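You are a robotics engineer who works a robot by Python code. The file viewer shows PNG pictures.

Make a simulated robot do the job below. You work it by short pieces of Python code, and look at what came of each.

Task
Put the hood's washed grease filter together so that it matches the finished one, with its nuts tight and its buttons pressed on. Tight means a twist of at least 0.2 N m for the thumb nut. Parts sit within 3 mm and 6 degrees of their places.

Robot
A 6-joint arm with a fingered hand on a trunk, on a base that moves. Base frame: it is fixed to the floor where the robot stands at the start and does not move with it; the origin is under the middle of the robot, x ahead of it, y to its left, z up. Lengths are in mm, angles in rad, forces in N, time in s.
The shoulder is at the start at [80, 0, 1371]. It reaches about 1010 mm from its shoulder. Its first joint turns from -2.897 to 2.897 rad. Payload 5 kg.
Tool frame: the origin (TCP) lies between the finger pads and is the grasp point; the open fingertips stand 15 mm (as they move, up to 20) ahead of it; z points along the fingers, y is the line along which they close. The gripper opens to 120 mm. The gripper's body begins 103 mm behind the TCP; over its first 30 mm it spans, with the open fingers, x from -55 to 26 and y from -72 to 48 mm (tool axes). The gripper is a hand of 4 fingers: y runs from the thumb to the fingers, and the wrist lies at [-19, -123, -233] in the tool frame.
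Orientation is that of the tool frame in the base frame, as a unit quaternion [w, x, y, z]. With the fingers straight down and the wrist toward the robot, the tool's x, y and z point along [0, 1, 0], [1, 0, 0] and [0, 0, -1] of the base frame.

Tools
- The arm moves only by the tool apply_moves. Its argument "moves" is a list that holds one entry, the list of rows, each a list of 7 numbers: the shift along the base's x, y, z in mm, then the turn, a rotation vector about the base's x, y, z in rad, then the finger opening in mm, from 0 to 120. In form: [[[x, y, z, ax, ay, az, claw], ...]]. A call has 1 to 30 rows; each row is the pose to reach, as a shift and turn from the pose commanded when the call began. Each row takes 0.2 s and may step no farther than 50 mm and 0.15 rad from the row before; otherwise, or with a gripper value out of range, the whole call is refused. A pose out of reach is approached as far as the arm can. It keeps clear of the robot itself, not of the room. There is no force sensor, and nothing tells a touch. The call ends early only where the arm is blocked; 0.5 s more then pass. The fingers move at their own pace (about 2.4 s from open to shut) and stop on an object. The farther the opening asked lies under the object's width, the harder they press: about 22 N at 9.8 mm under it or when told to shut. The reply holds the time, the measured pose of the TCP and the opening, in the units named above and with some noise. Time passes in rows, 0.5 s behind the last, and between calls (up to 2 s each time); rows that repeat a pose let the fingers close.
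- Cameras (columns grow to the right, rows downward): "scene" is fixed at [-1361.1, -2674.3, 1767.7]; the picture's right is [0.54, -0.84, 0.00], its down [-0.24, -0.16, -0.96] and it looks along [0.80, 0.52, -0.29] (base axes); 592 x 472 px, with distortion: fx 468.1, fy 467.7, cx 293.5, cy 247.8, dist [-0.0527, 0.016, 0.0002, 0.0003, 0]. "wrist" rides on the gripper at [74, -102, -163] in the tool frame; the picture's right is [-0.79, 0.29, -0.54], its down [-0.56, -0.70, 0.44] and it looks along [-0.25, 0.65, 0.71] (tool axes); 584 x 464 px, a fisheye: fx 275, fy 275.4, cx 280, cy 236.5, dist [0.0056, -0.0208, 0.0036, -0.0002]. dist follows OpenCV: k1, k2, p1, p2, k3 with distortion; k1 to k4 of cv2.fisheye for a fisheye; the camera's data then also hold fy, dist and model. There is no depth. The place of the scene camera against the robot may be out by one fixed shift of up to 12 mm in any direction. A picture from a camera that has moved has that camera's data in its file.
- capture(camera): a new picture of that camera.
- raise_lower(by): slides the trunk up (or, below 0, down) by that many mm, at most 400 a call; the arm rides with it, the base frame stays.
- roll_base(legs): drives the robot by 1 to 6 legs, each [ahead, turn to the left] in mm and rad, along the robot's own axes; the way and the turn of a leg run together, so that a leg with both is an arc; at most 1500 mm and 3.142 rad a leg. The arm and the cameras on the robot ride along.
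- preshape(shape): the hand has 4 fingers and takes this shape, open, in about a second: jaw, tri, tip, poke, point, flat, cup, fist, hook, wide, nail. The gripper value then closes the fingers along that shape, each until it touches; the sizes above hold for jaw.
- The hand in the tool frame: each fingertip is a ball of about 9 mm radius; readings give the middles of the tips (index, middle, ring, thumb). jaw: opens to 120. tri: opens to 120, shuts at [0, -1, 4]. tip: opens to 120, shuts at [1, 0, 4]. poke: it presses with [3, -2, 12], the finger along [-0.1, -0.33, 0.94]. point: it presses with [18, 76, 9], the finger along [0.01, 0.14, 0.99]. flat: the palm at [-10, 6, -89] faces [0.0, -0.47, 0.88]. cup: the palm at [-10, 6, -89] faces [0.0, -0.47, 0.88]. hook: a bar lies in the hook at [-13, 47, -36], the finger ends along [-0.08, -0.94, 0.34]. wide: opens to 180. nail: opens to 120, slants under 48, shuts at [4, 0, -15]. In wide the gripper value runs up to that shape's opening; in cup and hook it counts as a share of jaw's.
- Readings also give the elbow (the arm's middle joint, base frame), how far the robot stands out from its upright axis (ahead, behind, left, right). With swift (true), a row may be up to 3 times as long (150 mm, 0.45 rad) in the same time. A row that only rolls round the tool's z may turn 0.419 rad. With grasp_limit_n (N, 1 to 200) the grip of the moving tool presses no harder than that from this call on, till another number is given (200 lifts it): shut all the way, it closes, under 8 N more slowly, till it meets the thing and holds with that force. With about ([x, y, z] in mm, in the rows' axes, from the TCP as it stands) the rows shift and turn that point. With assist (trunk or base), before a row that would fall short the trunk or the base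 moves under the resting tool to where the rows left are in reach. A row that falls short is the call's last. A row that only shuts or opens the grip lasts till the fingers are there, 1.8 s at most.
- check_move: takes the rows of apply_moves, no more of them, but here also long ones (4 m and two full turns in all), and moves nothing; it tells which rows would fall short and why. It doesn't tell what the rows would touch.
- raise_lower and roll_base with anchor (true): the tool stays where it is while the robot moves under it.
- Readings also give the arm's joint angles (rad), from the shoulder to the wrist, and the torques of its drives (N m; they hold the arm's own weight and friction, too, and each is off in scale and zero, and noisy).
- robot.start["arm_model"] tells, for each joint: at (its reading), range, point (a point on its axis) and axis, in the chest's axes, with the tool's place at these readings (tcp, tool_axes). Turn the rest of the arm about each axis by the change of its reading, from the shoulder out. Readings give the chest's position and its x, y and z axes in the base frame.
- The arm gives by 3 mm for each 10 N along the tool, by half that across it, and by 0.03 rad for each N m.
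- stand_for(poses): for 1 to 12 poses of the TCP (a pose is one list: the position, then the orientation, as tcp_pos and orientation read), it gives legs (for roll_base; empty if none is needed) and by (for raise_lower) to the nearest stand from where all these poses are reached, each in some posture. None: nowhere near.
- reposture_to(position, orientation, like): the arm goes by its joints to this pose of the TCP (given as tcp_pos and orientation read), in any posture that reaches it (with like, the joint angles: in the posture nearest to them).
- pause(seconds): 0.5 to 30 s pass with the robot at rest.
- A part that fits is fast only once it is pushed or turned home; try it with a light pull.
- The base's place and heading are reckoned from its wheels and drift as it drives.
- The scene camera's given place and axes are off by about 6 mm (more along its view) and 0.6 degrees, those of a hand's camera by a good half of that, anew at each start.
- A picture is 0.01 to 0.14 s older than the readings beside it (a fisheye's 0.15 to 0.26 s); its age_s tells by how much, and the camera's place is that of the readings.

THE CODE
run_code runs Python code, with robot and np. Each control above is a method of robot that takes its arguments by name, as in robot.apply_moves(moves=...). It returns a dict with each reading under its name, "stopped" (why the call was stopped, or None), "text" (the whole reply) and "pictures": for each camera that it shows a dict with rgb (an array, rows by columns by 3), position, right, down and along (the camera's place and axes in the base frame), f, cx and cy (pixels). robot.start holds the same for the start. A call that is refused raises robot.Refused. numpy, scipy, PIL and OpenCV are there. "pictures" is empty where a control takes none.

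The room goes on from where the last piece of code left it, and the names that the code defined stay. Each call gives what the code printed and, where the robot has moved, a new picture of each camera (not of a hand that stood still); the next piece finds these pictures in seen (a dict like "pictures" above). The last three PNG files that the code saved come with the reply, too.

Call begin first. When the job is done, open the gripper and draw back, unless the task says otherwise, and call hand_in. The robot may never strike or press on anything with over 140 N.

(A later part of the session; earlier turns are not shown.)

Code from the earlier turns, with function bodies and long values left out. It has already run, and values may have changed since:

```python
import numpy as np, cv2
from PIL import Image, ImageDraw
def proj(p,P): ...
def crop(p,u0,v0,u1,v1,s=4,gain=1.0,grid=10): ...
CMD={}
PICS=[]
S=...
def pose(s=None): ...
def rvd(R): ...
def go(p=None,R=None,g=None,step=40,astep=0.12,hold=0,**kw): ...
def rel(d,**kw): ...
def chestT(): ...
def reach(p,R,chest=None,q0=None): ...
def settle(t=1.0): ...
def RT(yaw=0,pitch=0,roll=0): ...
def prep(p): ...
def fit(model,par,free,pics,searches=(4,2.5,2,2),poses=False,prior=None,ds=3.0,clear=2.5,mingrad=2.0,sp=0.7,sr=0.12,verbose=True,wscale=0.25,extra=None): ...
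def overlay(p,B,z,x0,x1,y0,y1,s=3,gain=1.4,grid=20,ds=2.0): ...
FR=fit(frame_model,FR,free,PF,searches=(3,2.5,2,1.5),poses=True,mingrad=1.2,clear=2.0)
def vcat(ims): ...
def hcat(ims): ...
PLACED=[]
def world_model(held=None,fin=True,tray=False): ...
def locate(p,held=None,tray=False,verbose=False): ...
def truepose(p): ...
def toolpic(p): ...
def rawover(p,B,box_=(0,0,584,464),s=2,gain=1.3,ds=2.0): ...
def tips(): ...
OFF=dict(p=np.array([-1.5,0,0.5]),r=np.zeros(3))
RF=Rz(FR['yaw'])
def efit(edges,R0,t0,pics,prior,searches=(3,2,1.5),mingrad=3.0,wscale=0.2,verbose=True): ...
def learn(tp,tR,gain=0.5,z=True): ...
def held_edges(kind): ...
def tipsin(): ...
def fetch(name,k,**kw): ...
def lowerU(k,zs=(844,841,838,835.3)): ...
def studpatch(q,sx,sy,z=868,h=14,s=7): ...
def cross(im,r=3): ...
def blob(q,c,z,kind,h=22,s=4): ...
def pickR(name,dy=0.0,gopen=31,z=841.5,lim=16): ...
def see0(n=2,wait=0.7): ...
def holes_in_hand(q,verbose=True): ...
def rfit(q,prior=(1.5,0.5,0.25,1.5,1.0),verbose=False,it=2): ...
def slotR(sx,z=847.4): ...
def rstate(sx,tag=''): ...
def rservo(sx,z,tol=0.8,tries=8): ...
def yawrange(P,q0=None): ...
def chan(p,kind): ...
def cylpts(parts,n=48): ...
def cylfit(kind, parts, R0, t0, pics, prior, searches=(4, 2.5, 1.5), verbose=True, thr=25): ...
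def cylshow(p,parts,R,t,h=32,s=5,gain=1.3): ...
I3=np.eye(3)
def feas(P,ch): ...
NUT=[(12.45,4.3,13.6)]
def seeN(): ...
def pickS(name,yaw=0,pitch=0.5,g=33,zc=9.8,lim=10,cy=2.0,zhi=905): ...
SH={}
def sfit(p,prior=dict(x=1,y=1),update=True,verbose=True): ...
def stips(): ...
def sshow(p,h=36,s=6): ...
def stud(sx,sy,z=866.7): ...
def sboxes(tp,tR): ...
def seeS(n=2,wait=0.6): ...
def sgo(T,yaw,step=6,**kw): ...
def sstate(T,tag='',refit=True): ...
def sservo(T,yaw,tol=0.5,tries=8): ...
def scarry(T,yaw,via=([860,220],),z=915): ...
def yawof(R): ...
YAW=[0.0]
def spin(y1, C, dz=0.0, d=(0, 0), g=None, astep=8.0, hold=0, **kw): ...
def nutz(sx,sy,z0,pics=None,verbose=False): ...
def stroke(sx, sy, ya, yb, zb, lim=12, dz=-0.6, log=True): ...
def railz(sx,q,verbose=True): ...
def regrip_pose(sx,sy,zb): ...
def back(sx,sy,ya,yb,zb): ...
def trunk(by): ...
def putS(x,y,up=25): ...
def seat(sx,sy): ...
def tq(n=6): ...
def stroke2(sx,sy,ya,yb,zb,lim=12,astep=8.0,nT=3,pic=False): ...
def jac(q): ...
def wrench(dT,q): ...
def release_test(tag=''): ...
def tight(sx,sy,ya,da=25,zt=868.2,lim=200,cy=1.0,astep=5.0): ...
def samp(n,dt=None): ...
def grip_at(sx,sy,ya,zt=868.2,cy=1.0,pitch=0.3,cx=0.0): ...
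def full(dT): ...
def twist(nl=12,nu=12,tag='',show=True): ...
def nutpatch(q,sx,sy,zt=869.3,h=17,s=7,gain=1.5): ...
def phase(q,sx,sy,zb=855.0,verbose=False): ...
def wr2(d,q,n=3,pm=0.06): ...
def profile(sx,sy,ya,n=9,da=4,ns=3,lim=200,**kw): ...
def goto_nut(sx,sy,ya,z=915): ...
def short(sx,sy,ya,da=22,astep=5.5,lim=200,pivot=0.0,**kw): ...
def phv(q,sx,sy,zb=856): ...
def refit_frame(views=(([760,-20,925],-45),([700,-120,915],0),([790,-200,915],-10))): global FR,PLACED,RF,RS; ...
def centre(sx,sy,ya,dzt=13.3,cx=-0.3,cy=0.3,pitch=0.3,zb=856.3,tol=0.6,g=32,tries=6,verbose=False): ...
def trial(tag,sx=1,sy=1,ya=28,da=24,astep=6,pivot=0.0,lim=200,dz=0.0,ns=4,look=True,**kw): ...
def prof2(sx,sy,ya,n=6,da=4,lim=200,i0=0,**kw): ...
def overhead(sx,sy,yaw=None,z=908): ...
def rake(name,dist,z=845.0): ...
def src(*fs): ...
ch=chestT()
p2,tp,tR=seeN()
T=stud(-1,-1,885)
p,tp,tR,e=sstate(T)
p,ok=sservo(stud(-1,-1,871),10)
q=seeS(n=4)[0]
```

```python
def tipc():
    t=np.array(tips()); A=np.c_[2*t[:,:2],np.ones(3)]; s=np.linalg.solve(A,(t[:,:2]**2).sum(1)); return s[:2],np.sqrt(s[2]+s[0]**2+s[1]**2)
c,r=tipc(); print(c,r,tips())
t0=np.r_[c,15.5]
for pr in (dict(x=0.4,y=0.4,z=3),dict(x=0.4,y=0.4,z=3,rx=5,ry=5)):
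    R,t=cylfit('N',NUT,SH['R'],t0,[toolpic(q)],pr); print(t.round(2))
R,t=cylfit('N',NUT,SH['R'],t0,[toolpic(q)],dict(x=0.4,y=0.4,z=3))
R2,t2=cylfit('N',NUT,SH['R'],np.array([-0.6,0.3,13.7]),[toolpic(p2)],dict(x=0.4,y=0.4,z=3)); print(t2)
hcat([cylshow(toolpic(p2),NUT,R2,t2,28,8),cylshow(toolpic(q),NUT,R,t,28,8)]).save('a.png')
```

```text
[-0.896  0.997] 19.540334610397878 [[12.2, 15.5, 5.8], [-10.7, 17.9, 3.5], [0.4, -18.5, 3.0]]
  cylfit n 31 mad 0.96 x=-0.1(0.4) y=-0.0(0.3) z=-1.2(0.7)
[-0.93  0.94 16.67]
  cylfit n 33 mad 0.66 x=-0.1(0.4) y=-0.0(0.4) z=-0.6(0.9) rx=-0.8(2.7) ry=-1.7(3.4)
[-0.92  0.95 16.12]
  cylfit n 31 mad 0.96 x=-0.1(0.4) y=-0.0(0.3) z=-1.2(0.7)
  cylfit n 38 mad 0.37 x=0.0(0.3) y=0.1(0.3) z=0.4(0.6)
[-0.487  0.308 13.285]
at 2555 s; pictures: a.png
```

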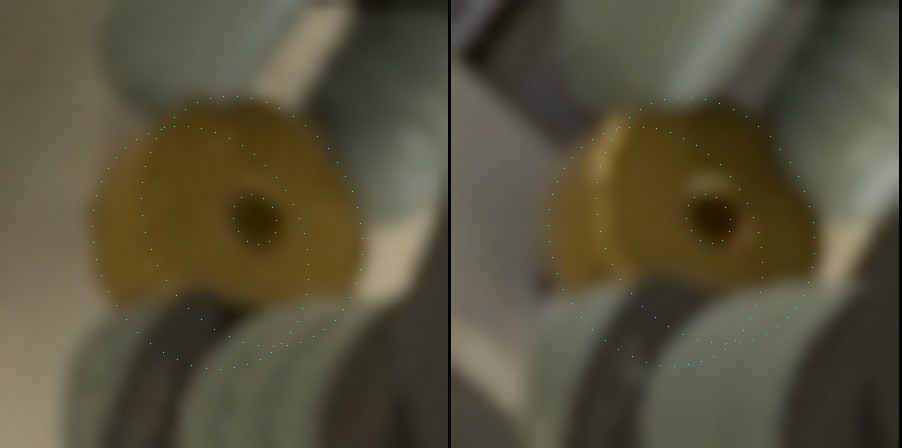

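```python
SH['t']=np.array([-0.8,0.7,16.3])
def sfit(p,prior=None,update=True,verbose=True):
    if prior is None:
        c,r=tipc(); R,t=cylfit(SH['kind'],SH['parts'],SH['R'],np.r_[c+[0.1,-0.2],SH['t'][2]],[toolpic(p)],dict(x=0.4,y=0.4,z=1.5),verbose=verbose)
    else: R,t=cylfit(SH['kind'],SH['parts'],SH['R'],SH['t'],[toolpic(p)],prior,verbose=verbose)
    if update: SH['R'],SH['t']=R,t
    return R,t
p,ok=sservo(stud(-1,-1,869.5),10,tries=5); print(ok,SH['t'].round(1),tips()); sshow(p,28,8).save('a.png')
```

```text
pic 777 n 871 base z 870.0 err [-1.3 -0.7] t-c [-0.1 -0.1 -0.2] inhand [-0. -0.] T [22.57, 8.33, 0.16, 0.31] gap 19.1
   pic 778 n 862 base z 870.6 err [-1.9 -0.5] t-c [-0.9 -0.  -0. ] inhand [-0.  -0.1] T [22.29, 7.19, 0.04, 0.46] gap 19.0
   pic 779 n 905 base z 869.5 err [1.5 0.6] t-c [ 1.2  0.6 -0.2] inhand [-0. -0.] T [22.02, 7.31, 0.12, 0.41] gap 19.8
   pic 780 n 909 base z 869.1 err [0.4 0.8] t-c [ 1.   1.2 -0.6] inhand [-0.1 -0.1] T [22.38, 7.06, 0.11, 0.42] gap 19.8
   pic 781 n 909 base z 869.4 err [0.3 0.3] t-c [ 1.1  1.  -0.5] inhand [-0.1 -0.1] T [21.53, 7.01, 0.16, 0.41] gap 19.8
True [-0.9  0.6 15.8] [[12.2, 15.5, 5.8], [-10.7, 17.9, 3.5], [1.3, -18.6, 3.2]]
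at 2561 s; pictures: scene, wrist, a.png
```

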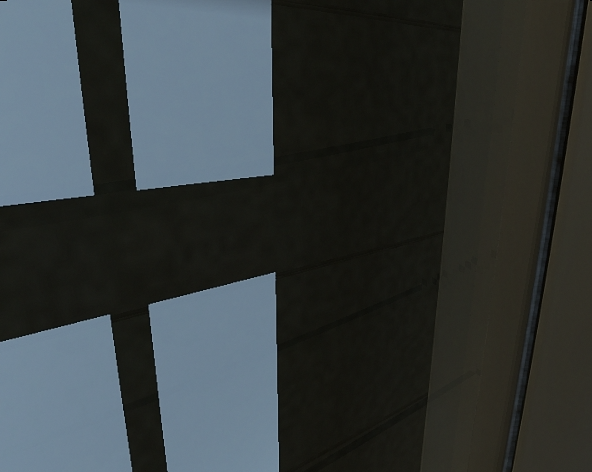

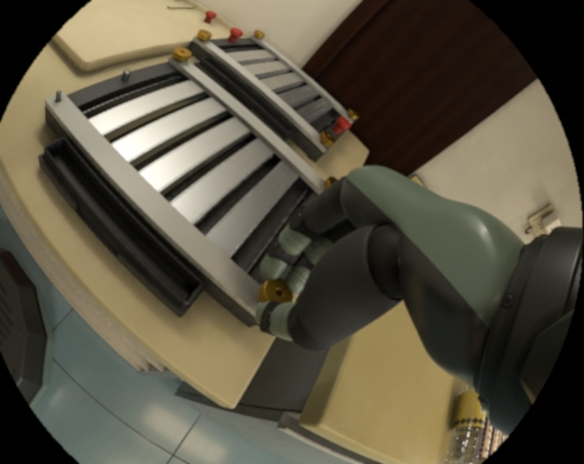

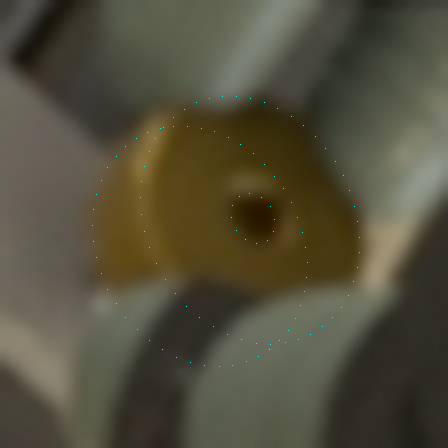

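```python
p,z=seat(-1,-1); print(z,SH['t'].round(1),tips()); sshow(p,28,8).save('a.png')
```

```text
pic 782 n 918 base z 866.6 err [0.8 0.6] t-c [ 1.5  1.3 -1. ] inhand [-0.  -0.1] T [21.63, 6.69, 0.11, 0.3] gap 19.9
   pic 783 n 877 base z 867.6 err [-1.3 -0.3] t-c [-0.7  0.3  1.8] inhand [0.1 0.1] T [20.37, 5.94, 0.14, 0.38] gap 20.1
867.5718767490265 [-0.7  0.7 15.3] [[12.2, 15.5, 5.8], [-10.7, 17.9, 3.5], [1.3, -18.6, 3.2]]
at 2563 s; pictures: scene, wrist, a.png
```

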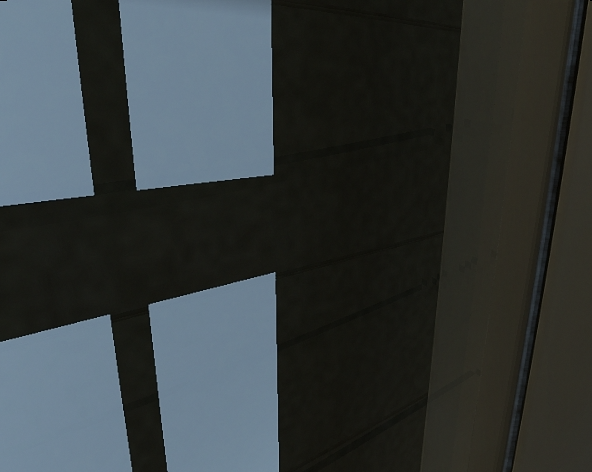

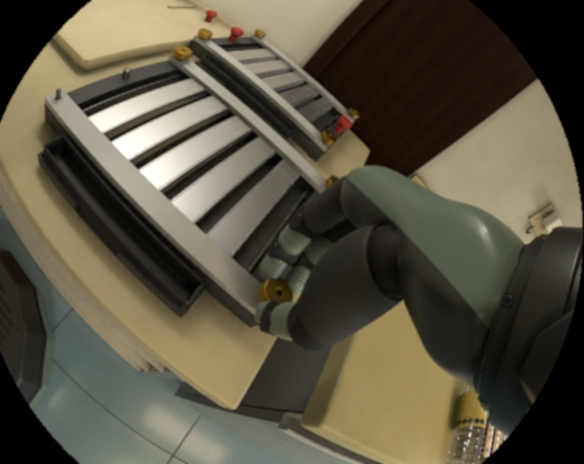

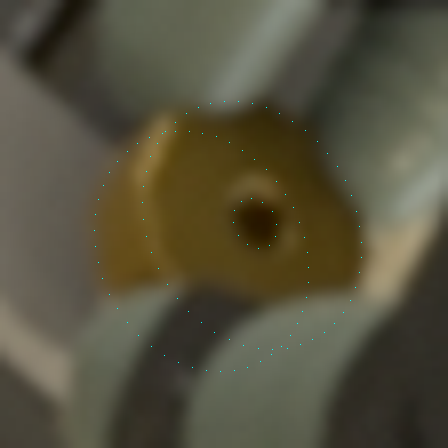

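```python
for i in range(3): p,tp,tR,e=sstate(stud(-1,-1))
print(pose()[0]-CMD['p'])
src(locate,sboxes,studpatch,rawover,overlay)
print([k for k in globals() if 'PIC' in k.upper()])
```

```text
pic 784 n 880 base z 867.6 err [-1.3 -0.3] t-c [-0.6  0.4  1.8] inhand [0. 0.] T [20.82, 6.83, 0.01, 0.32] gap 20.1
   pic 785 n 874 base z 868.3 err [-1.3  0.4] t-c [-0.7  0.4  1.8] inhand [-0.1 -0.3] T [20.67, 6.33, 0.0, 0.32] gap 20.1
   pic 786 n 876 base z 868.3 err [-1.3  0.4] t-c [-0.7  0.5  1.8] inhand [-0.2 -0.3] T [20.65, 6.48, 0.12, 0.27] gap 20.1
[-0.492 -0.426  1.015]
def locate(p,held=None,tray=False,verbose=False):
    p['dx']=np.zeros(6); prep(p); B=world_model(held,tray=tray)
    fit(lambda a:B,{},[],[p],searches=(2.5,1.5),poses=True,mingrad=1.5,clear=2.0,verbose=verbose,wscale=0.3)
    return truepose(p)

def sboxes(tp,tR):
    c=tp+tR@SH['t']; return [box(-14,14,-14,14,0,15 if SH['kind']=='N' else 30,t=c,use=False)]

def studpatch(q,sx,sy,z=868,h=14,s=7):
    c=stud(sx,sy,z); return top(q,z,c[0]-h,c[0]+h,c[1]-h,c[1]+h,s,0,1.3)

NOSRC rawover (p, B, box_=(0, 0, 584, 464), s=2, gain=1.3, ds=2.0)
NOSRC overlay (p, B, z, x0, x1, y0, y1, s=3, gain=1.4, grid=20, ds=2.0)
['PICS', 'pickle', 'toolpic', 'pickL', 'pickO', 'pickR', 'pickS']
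at 2565 s; pictures: scene, wrist
```

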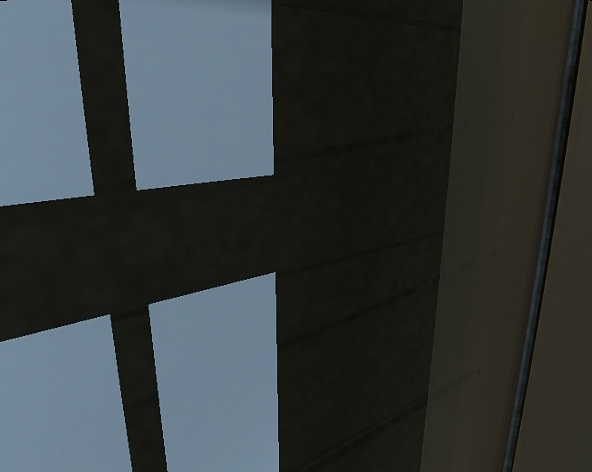

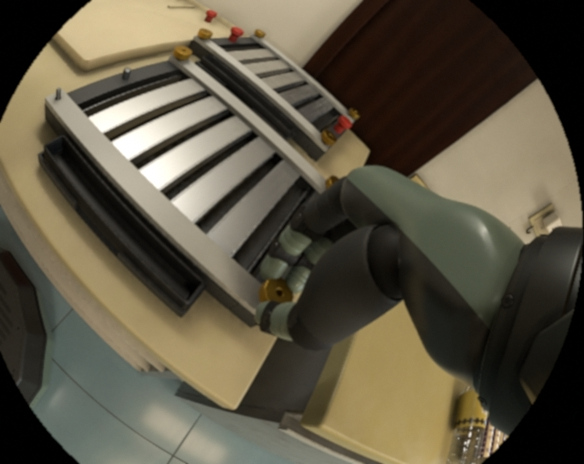

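```python
P_={q['id']:q for q in PICS[-30:]} if isinstance(PICS,list) else PICS
for i in range(769,787):
    if i in P_: print(i,P_[i].get('n'),np.round(P_[i]['dx'],3))
q=P_[769]; B=world_model(None,tray=False)
c=proj(q,stud(-1,-1)); print(c)
im=rawover(q,B,(int(c[0]-70),int(c[1]-70),int(c[0]+70),int(c[1]+70)),4); 
im2=crop(q,int(c[0]-70),int(c[1]-70),int(c[0]+70),int(c[1]+70),4,1.5,0)
hcat([im,im2]).save('a.png')
rawover(P_[786],B,(20,20,400,380),3).save('b.png')
```

```text
769 862 [ 0.623  0.117  0.297 -0.008  0.016  0.059]
770 914 [ 1.85   0.874 -0.383  0.06   0.073  0.157]
771 911 [ 1.863  0.876 -0.363  0.057  0.073  0.158]
772 908 [ 1.393  1.186 -0.215  0.064  0.157  0.227]
773 898 [ 1.734  0.609 -0.781  0.055  0.156  0.051]
774 906 [ 1.869  0.078 -1.079 -0.045  0.071  0.12 ]
775 908 [ 1.984  0.333 -0.403  0.046  0.042  0.06 ]
776 910 [ 2.004  0.301 -0.481  0.053  0.049  0.06 ]
777 871 [ 1.228  0.103 -0.017 -0.023  0.043  0.023]
778 862 [0.843 0.197 0.1   0.021 0.034 0.052]
779 905 [ 1.85   0.573 -1.024  0.035  0.17   0.126]
780 909 [ 2.191  0.786 -0.581  0.01   0.149  0.111]
781 909 [ 2.319  0.323 -0.493  0.027  0.055  0.032]
782 918 [2.137 0.675 0.264 0.063 0.054 0.088]
783 877 [ 0.577  0.668 -0.887  0.046  0.116 -0.023]
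784 880 [ 0.615  0.68  -0.907  0.045  0.126 -0.027]
785 874 [ 0.558  0.636 -0.885  0.042  0.114 -0.014]
786 876 [ 0.593  0.659 -0.873  0.045  0.116 -0.018]
[257.028 301.891]
at 2565 s; pictures: a.png, b.png
```

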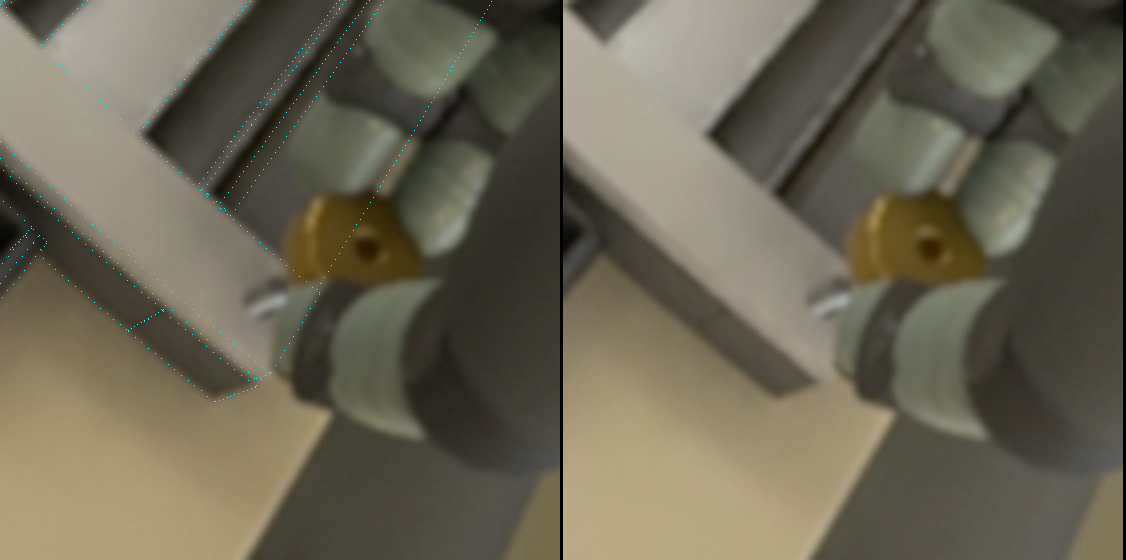

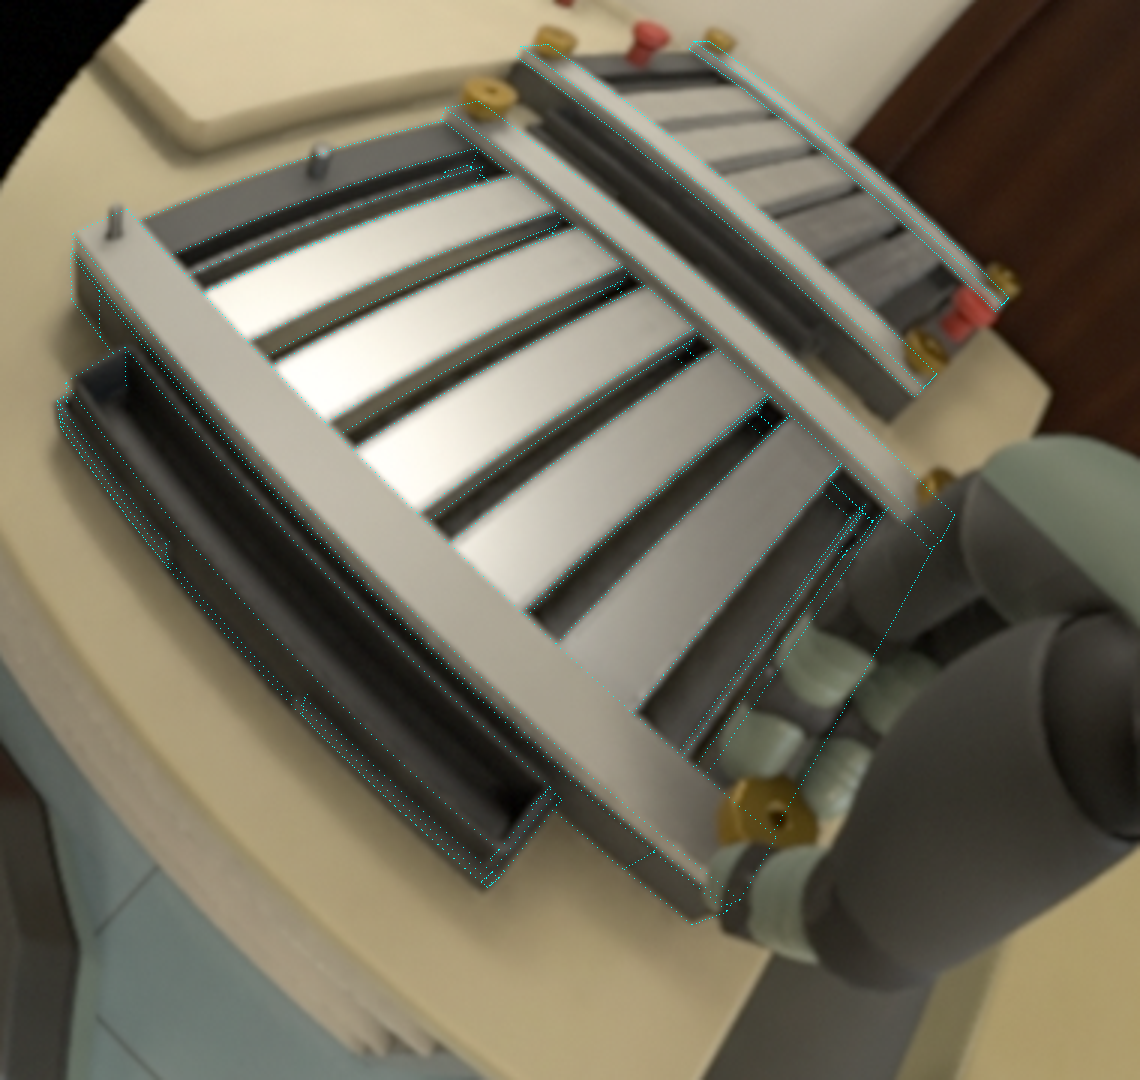

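```python
def locate(p,held=None,tray=False,verbose=False):
    prep(p); B=world_model(held,tray=tray); best=None
    for d0 in (np.zeros(6),LOC['dx']):
        p['dx']=d0.copy(); fit(lambda a:B,{},[],[p],searches=(2.5,1.5),poses=True,mingrad=1.5,clear=2.0,verbose=verbose,wscale=0.3); n=len(fit.last[3][0])
        if best is None or n>best[0]: best=(n,p['dx'].copy(),fit.last)
    p['dx']=best[1]; fit.last=best[2]
    if best[0]>200: LOC['dx']=0.5*LOC['dx']+0.5*np.r_[best[1][:3],0,0,0]
    return truepose(p)
LOC={'dx':np.array([2.0,0.5,-0.4,0,0,0])}
def studover(q,sx,sy,h=20,s=12):
    c=proj(q,stud(sx,sy,861)); u0,v0=int(c[0]-h),int(c[1]-h); im=crop(q,u0,v0,u0+2*h,v0+2*h,s,1.5,0); d=ImageDraw.Draw(im)
    for w in cylpts([(3,855.4,866.7)]):
        for u,v in proj(q,w+stud(sx,sy,0)): x,y=(u-u0+.5)*s,(v-v0+.5)*s; d.ellipse((x-1,y-1,x+1,y+1),fill=(0,255,255))
    return im
q=P_[769]; a=studover(q,-1,-1); a2=studover(q,-1,1)
tp,tR=truepose(q); tp,tR=locate(q,sboxes(tp,tR)); print(len(fit.last[3][0]),q['dx'])
vcat([hcat([a,studover(q,-1,-1)]),hcat([a2,studover(q,-1,1)])]).save('a.png')
q=P_[786]; tp,tR=truepose(q); tp,tR=locate(q,sboxes(tp,tR)); print(len(fit.last[3][0]),q['dx'],tp+tR@SH['t']-stud(-1,-1))
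```

```text
904 [ 2.295  0.413 -0.129  0.021  0.087  0.041]
914 [ 2.078  0.832 -1.117  0.064  0.188 -0.004] [1.021 0.639 1.303]
at 2565 s; pictures: a.png
```

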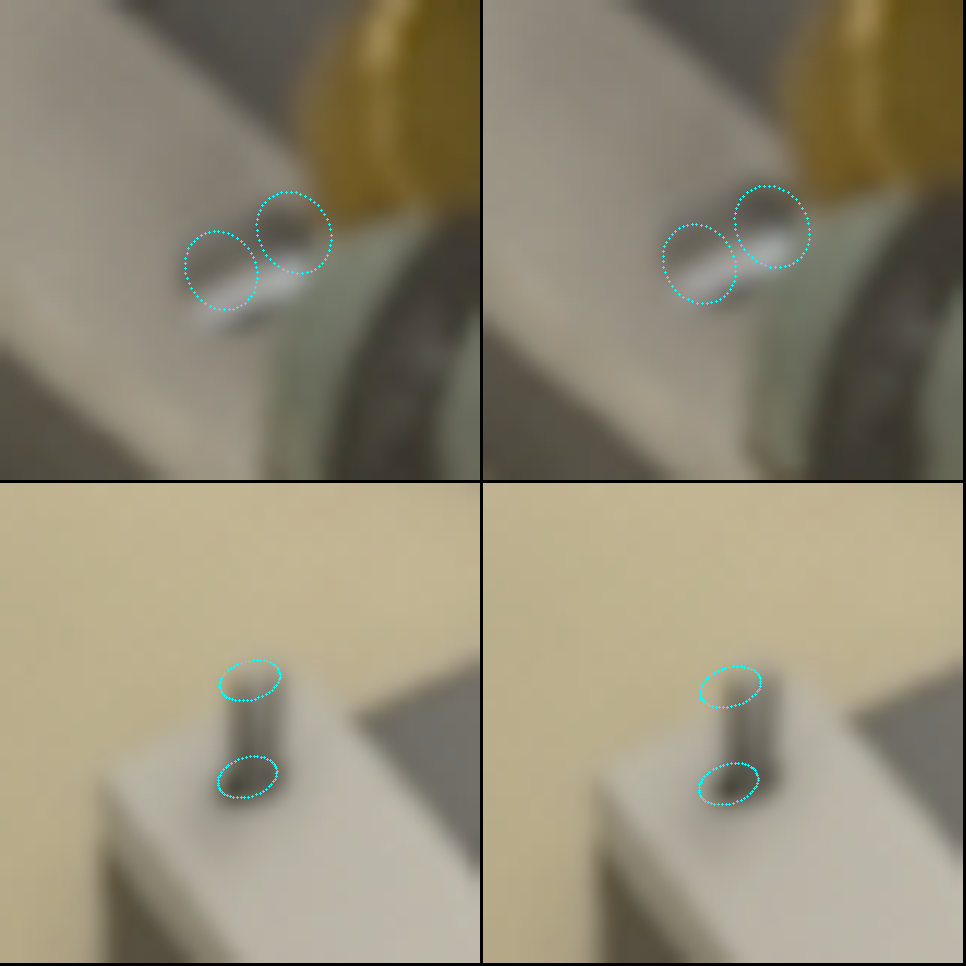

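```python
c0=CMD['p'].copy()
for d in [(-0.8,-0.8,-0.3),(0.4,-1.2,-0.5),(-1.6,0.2,-0.5),(0,0,-0.5)]:
    go(c0+d,step=2); p,tp,tR,e=sstate(stud(-1,-1)); print('     enc',(pose()[0]-CMD['p']).round(1),SH['t'].round(1))
    if (pose()[0]-CMD['p'])[2]<0.2: break
sshow(p,28,8).save('a.png')
```

```text
pic 787 n 914 base z 867.9 err [0.9 0.4] t-c [2.4 1.3 1.4] inhand [-0.2 -0.3] T [19.96, 5.68, 0.18, 0.23] gap 20.1
     enc [0.4 0.1 0.9] [-0.2  0.8 14.3]
   pic 788 n 922 base z 866.9 err [1.6 0.5] t-c [1.8 1.7 0.8] inhand [-0.2 -0.2] T [20.14, 6.46, 0.42, 0.24] gap 20.1
     enc [0.1 2.1 0.2] [-0.1  0.8 14.5]
   pic 789 n 927 base z 866.5 err [1.  1.7] t-c [3.2 1.6 0.3] inhand [-0.2 -0.3] T [19.77, 6.17, -0.13, 0.31] gap 18.9
     enc [ 1.3 -0.9  0.9] [-0.2  0.8 14.4]
   pic 790 n 920 base z 864.0 err [1.4 0.6] t-c [ 2.2  0.6 -1.3] inhand [-0.3 -0.2] T [23.37, 7.35, 0.49, 0.1] gap 18.8
     enc [-0.2 -0.2 -1. ] [-0.1  0.8 15.3]
at 2569 s; pictures: scene, wrist, a.png
```

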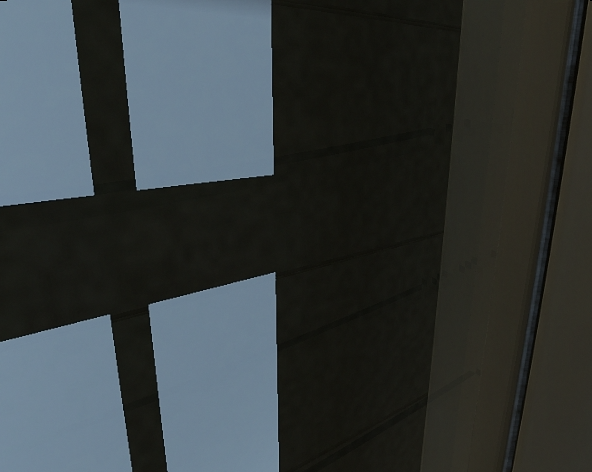

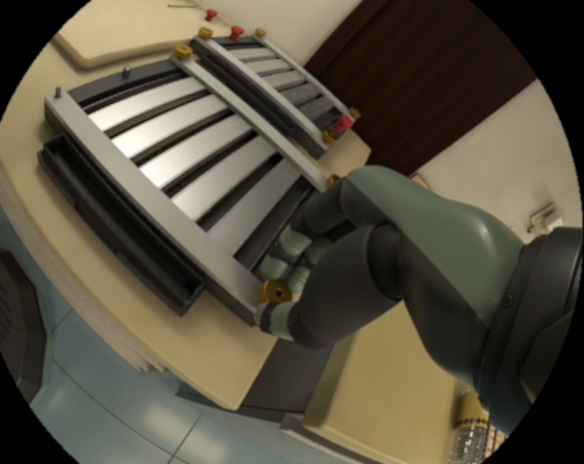

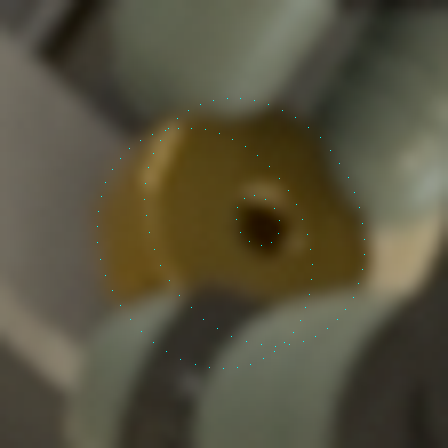

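```python
for i in range(4):
    rel([0,0,-2],step=2); p,tp,tR,e=sstate(stud(-1,-1)); ez=(pose()[0]-CMD['p']); print('     enc',ez.round(1),SH['t'].round(1))
    if ez[2]>0.9 or e[2]<-8.5: break
sshow(p,28,8).save('a.png'); print(tips())
```

```text
pic 791 n 930 base z 863.6 err [1.7 0.6] t-c [2.3 0.5 0.5] inhand [-0.2 -0.2] T [22.21, 6.69, 0.54, 0.3] gap 18.8
     enc [-0.2 -0.4  0.4] [-0.1  0.8 15.5]
   pic 792 n 929 base z 860.0 err [1.5 1.8] t-c [ 2.4  1.7 -0.9] inhand [-0.1 -0.1] T [23.56, 7.38, 0.66, 0.32] gap 18.7
     enc [-0.9  1.1 -0.8] [ 0.   0.6 15.6]
   pic 793 n 931 base z 860.7 err [1.5 1.3] t-c [2.4 0.9 1.2] inhand [-0.1 -0.2] T [22.21, 6.88, 0.62, 0.25] gap 18.7
     enc [-0.8  1.   0.8] [ 0.3  0.7 15.1]
   pic 794 n 925 base z 860.3 err [1.3 1.8] t-c [2.2 1.4 2.5] inhand [-0.1 -0.2] T [20.82, 6.34, 0.45, 0.28] gap 18.6
     enc [0.8 0.7 2.7] [ 0.3  0.7 14.8]
[[13.0, 16.8, 5.3], [-10.7, 17.9, 3.5], [0.6, -19.3, 2.8]]
at 2574 s; pictures: scene, wrist, a.png
```

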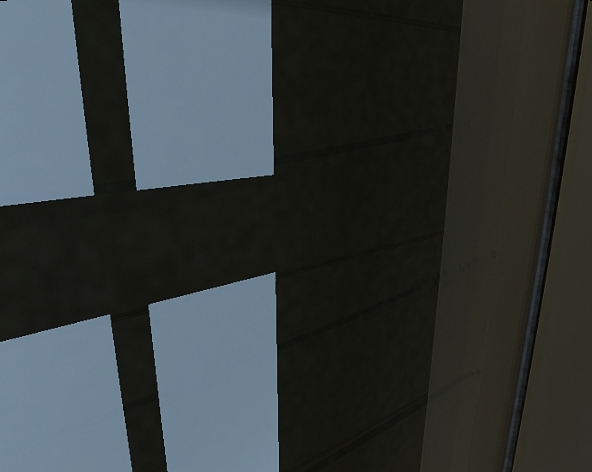

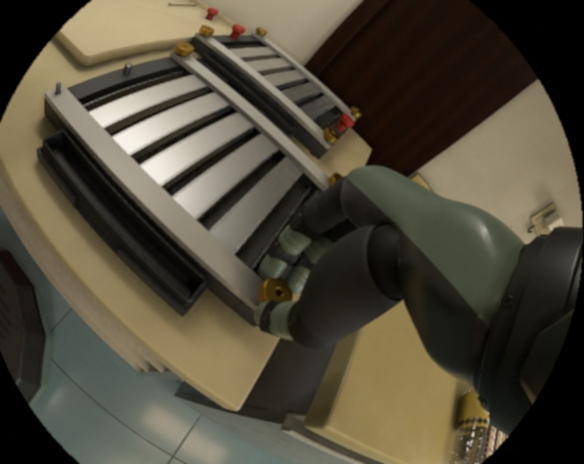

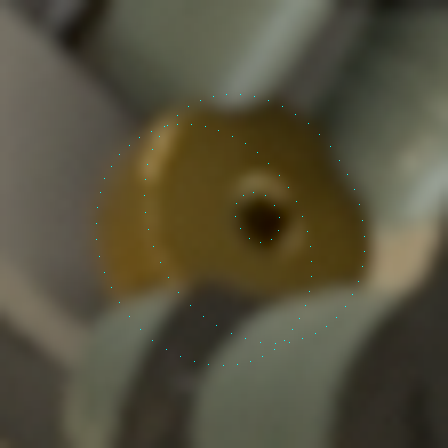

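```python
YAW[0]=10; rel([0,0,0.7],step=1); C=CMD['p']+CMD['R']@np.array([-0.3,0.2,15]); TURN={(-1,-1):0,(-1,1):0}
for y in (-30,-70,-110):
    spin(y,C,dz=-0.1); settle(0.5); rp,rR=pose(); print(y,(rp-CMD['p']).round(1),'lag %.2f'%rvd(rR@CMD['R'].T)[2],S['joint torques'][4:],tips(),S['joint angles'])
TURN[(-1,-1)]=120
go(g=32,hold=1); SH.clear(); spin(10,C,dz=1.5); z,p=nutz(-1,-1,860,verbose=True); print(z); print(cylfit('N',NUT,I3,stud(-1,-1,860),[p],dict(x=2,y=2))[1]-stud(-1,-1,860)); cylshow(p,NUT,I3,stud(-1,-1,z),36,6).save('a.png')
```

```text
-30 [0.6 0.6 2.1] lag 0.13 [-0.84, 1.07, 0.12] [[13.0, 16.8, 5.3], [-10.7, 17.9, 3.5], [0.6, -19.3, 2.8]] [1.133, 0.354, 0.0, 1.759, 0.339, -1.557, -0.497]
-70 [0.5 0.6 1.2] lag 0.16 [-1.54, 0.94, 0.16] [[11.9, 15.2, 4.9], [-10.8, 17.3, 5.0], [-0.1, -20.2, 3.0]] [0.962, 0.297, 0.0, 1.848, -0.166, -1.518, 0.232]
-110 [0.8 1.2 1.6] lag 0.27 [-2.21, 0.27, 0.31] [[11.8, 15.9, 5.2], [-12.2, 17.1, 3.8], [0.0, -20.9, 3.2]] [0.813, 0.396, 0.0, 1.693, -0.581, -1.744, 0.918]
  cylfit n 37 mad 1.18 x=0.0(0.1) y=0.1(0.1) z=0.8(0.5)
860.7525997294249
  cylfit n 53 mad 0.70 x=1.7(0.3) y=0.9(0.2)
[1.681 0.938 0.   ]
at 2585 s; pictures: scene, wrist, a.png
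```

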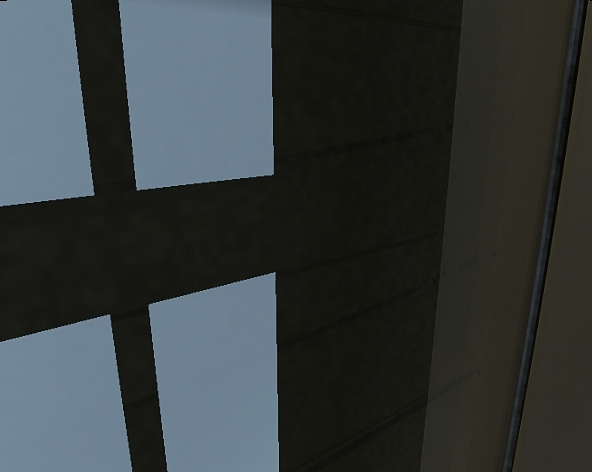

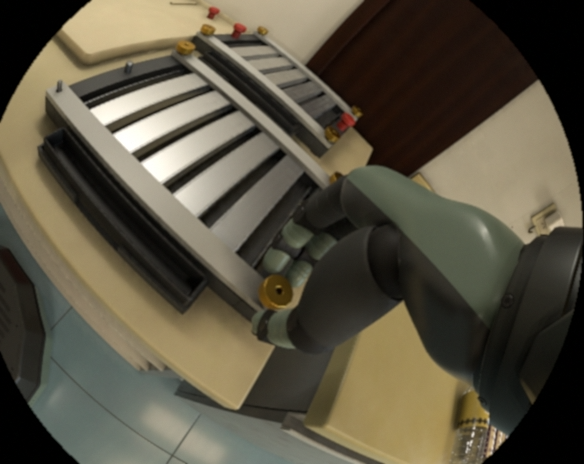

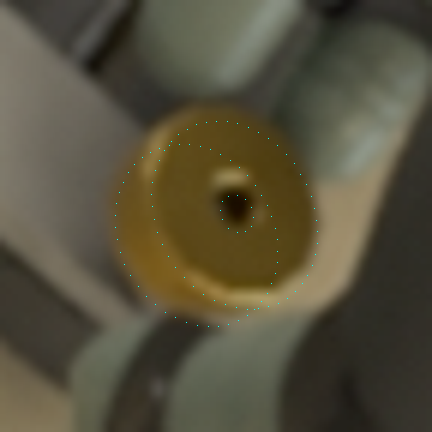

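```python
def stroke3(sx,sy,ya,yb,lim=12,dzt=14.8):
    zb=860.2-TURN[(sx,sy)]/360
    p,Cc,e=centre(sx,sy,ya,dzt=dzt,zb=zb,tol=0.9,tries=4); tp,tR=truepose(p); t=Cc-CMD['p']+tp
    go(g=0,hold=2,grasp_limit_n=lim); t0=tips(); spin(yb,Cc,dz=-abs(yb-ya)/360); settle(0.5); rp,rR=pose(); TURN[(sx,sy)]+=ya-yb
    print('  turn',TURN[(sx,sy)],'centre e',e.round(1),'nut-stud',(t-stud(sx,sy,zb))[:2].round(1),'n',p['n'],'lag %.2f'%rvd(rR@CMD['R'].T)[2],'e',(rp-CMD['p']).round(1),'T',S['joint torques'][4:],'tips',[v[:2] for v in tips()])
    go(g=32,hold=1); return p
for i in range(3): p=stroke3(-1,-1,22,-122)
spin(22,stud(-1,-1,0)-OFF['p'],dz=2); z,p=nutz(-1,-1,859,verbose=True); railz(-1,p); cylshow(p,NUT,I3,stud(-1,-1,z),36,6).save('a.png')
```

```text
turn 264 centre e [ 0.1 -0.4  0.6] nut-stud [1.4 1. ] n 886 lag -0.10 e [-0.3  1.   0. ] T [-1.74, -0.42, 0.27] tips [[10.8, 18.4], [-12.0, 17.0], [0.2, -18.9]]
  turn 408 centre e [-0.2 -0.4  0.6] nut-stud [1.9 0.7] n 885 lag 0.15 e [-0.3 -0.8 -0.8] T [-1.53, 0.44, 0.33] tips [[11.1, 17.2], [-11.2, 16.9], [0.3, -19.7]]
  turn 552 centre e [ 0.1 -0.2 -0. ] nut-stud [1.3 1.5] n 885 lag -0.10 e [ 0.4 -1.   1.8] T [-2.33, -0.02, 0.36] tips [[11.0, 16.2], [-11.0, 17.6], [-0.4, -20.8]]
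  cylfit n 40 mad 1.15 x=0.0(0.1) y=0.1(0.1) z=0.6(0.5)
  rail ends (left,right) [850.8, 849.5]
at 2630 s; pictures: scene, wrist, a.png
```

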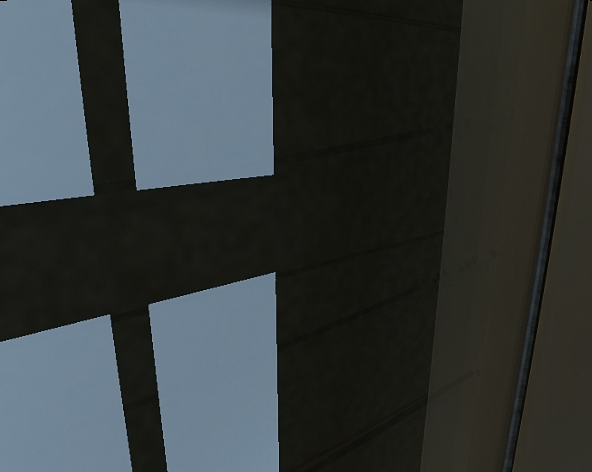

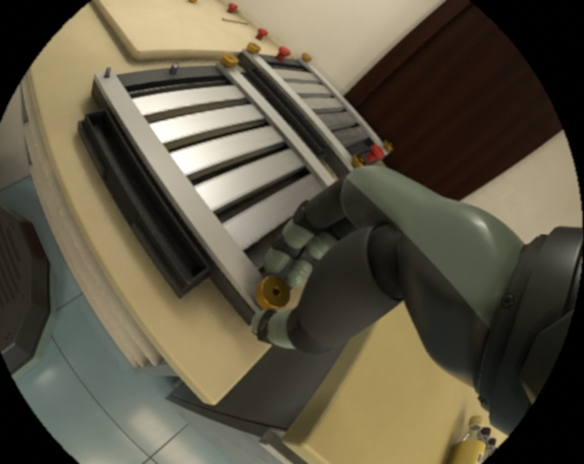

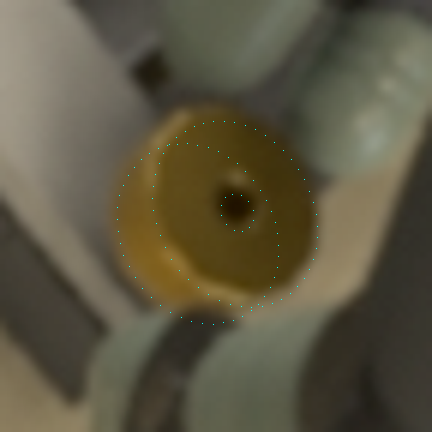

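```python
rel([0,0,12],step=4); go(CMD['p']*[1,1,0]+[0,0,915],step=15); Q=[]
for P,yaw in (([640,-190,915],10),([640,-190,915],-50),([660,-170,915],-110),([680,-40,920],-40)):
    print(reach(np.array(P,float),RT(yaw,0))['margin']); go(P,RT(yaw,0)); YAW[0]=yaw; Q.append(see0())
for q in Q:
    locate(q); print(len(fit.last[3][0]),q['dx'].round(2),railz(-1,q,False),railz(1,q,False))
print([(k,t.round(1)) for k,R,t in PLACED if k=='R'],slotR(-1,848))
R,t=cylfit('N',NUT,I3,stud(-1,-1,859),Q[:3],dict(x=2,y=2,z=3)); print(t-stud(-1,-1,0))
hcat([cylshow(q,NUT,I3,t,24,6) for q in Q]).save('a.png'); hcat([studover(q,-1,1,14,10) for q in Q]).save('b.png')
```

```text
0.15
0.39
0.12
0.29
918 [ 2.01  0.26 -1.13  0.01  0.1   0.04] [849.7, 850.5] [849.9, 847.3]
504 [ 0.58 -1.19  0.28 -0.06  0.09 -0.02] [849.6, 849.6] [850.0, 846.4]
119 [ 0.    0.46 -0.03  0.01  0.04  0.08] [847.9, 847.1] [851.3, 845.8]
810 [-0.41  0.21 -0.59  0.03  0.09  0.17] [850.9, 846.5] [849.9, 846.1]
[('R', array([814. , -69.8, 847.4])), ('R', array([618. , -70.8, 847.4]))] [617.982 -70.776 848.   ]
  cylfit n 60 mad 0.34 x=0.8(0.3) y=2.3(0.4) z=0.8(0.7)
[  0.758   2.255 859.801]
at 2642 s; pictures: scene, wrist, a.png, b.png
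```

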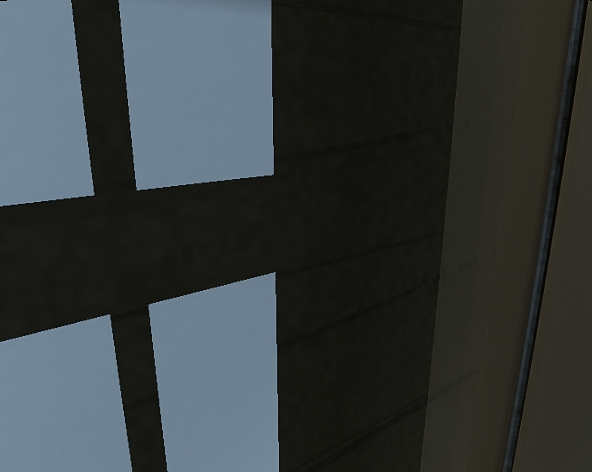

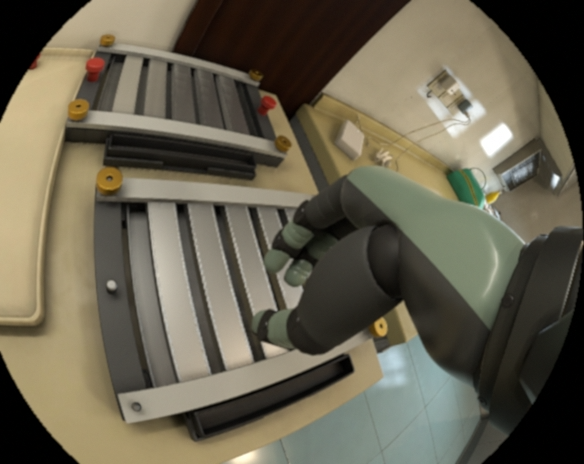

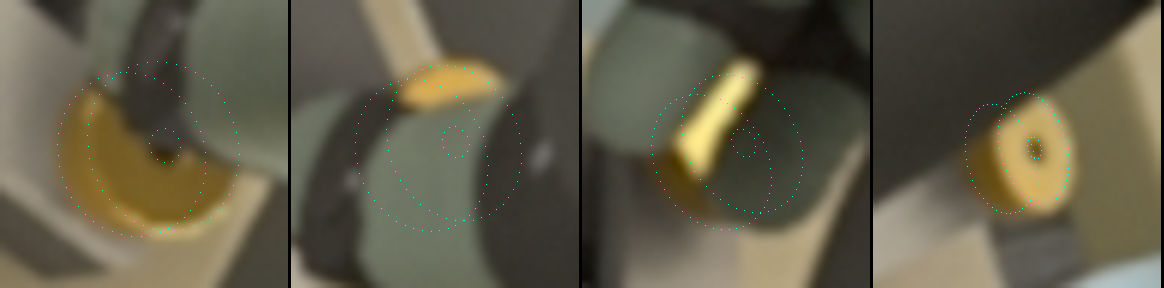

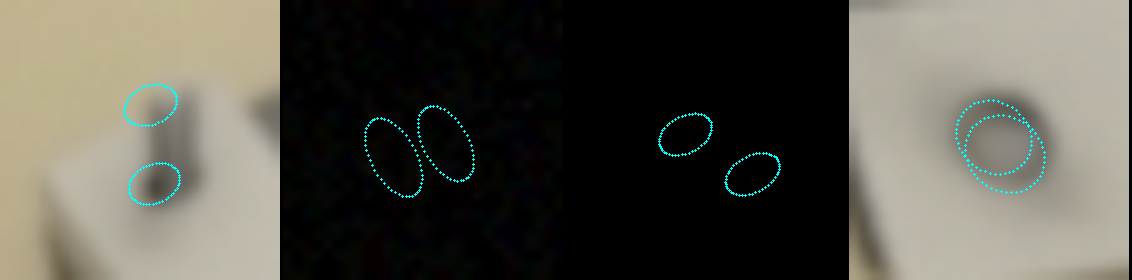

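```python
print(FR['x'],FR['y'],FR['yaw']); Q2=refit_frame(); print(FR['x'],FR['y'],FR['yaw'])
for q in Q2: print(q['dx'].round(2),railz(-1,q,False),railz(1,q,False))
for q in Q:
    locate(q); print(len(fit.last[3][0]),q['dx'].round(2),railz(-1,q,False),railz(1,q,False))
B=world_model(None,tray=False); rawover(Q[3],B,(50,20,420,450),2.5).save('a.png')
```

```text
715.9809875314754 -70.27670493114876 0.2918493968736096
n [3134, 2488, 3223] mad 0.21 x=717.5(0.3) y=-70.2(0.1) yaw=0.3(0.1)
717.5464989306992 -70.24576886277015 0.25126530878362224
[-0.31  0.31  0.81  0.06  0.08  0.02] [851.9, 851.0] [847.4, 844.1]
[-1.08  0.37  0.03  0.03  0.02  0.07] [849.5, 848.3] [848.2, 845.6]
[-0.95 -0.44  0.13  0.1   0.14  0.08] [847.9, 854.1] [848.0, 843.5]
903 [ 1.44 -0.15 -0.67  0.02  0.11  0.09] [846.9, 847.2] [848.3, 846.0]
469 [ 0.03 -1.    0.64 -0.03  0.09 -0.02] [851.4, 850.6] [848.2, 844.5]
118 [ 0.    0.48 -0.05  0.    0.03  0.06] [849.7, 849.1] [849.6, 842.7]
802 [-0.46  0.26 -0.56  0.02  0.09  0.16] [853.4, 847.0] [848.0, 844.4]
Traceback (most recent call last):
  File "code219", line 5, in <module>
    B=world_model(None,tray=False); rawover(Q[3],B,(50,20,420,450),2.5).save('a.png')
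                                    ~~~~~~~^^^^^^^^^^^^^^^^^^^^^^^^^^^^
TypeError: 'float' object cannot be interpreted as an integer
at 2650 s; pictures: scene, wrist
```

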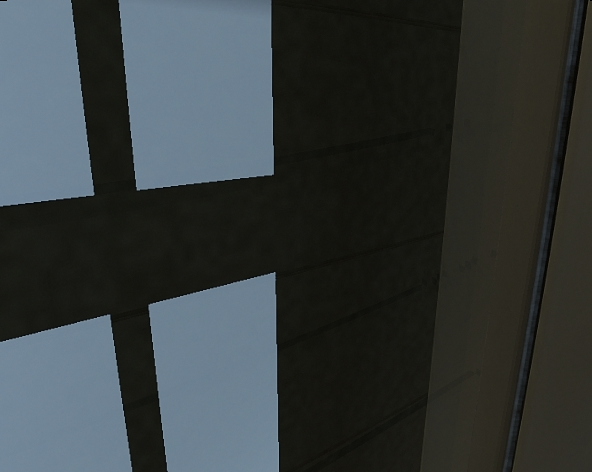

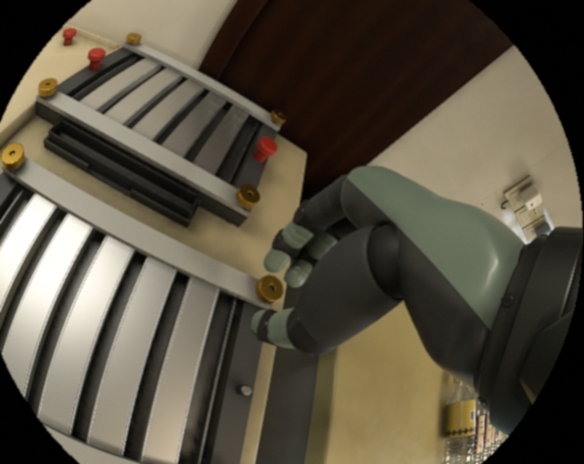

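```python
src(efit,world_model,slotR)
QQ=[Q[0],Q[1],Q[3]]+Q2
for sx in (-1,1):
    R_,t_=efit(held_edges('R'),RF,slotR(sx,848),QQ,dict(x=2,y=2,a=0.5,z=2,rx=1.5),searches=(4,3,2,1.5),verbose=True); print(sx,(t_-slotR(sx,0)).round(1),[round(float((t_+R_@[0,146*s,0])[2]),1) for s in (1,-1)])
B=world_model(None,tray=False); rawover(Q[3],B,(50,20,420,450),3).save('a.png')
```

```text
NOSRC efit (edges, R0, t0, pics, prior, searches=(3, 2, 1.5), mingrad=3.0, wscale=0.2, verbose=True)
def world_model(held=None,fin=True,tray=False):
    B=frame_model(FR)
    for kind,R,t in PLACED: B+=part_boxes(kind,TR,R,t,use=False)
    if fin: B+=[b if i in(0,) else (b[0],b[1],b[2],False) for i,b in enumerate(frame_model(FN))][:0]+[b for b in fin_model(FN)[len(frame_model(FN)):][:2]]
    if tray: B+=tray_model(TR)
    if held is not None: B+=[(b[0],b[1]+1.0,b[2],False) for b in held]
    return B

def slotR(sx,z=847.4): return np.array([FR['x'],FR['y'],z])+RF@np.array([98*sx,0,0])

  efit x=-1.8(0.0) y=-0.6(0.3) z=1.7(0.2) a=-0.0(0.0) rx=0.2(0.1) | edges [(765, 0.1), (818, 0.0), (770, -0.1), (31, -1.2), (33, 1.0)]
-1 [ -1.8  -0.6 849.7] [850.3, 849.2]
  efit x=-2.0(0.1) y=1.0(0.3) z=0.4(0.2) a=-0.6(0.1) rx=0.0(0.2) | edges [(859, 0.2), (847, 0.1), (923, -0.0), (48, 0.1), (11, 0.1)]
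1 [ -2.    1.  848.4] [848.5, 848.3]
at 2650 s; pictures: a.png
```

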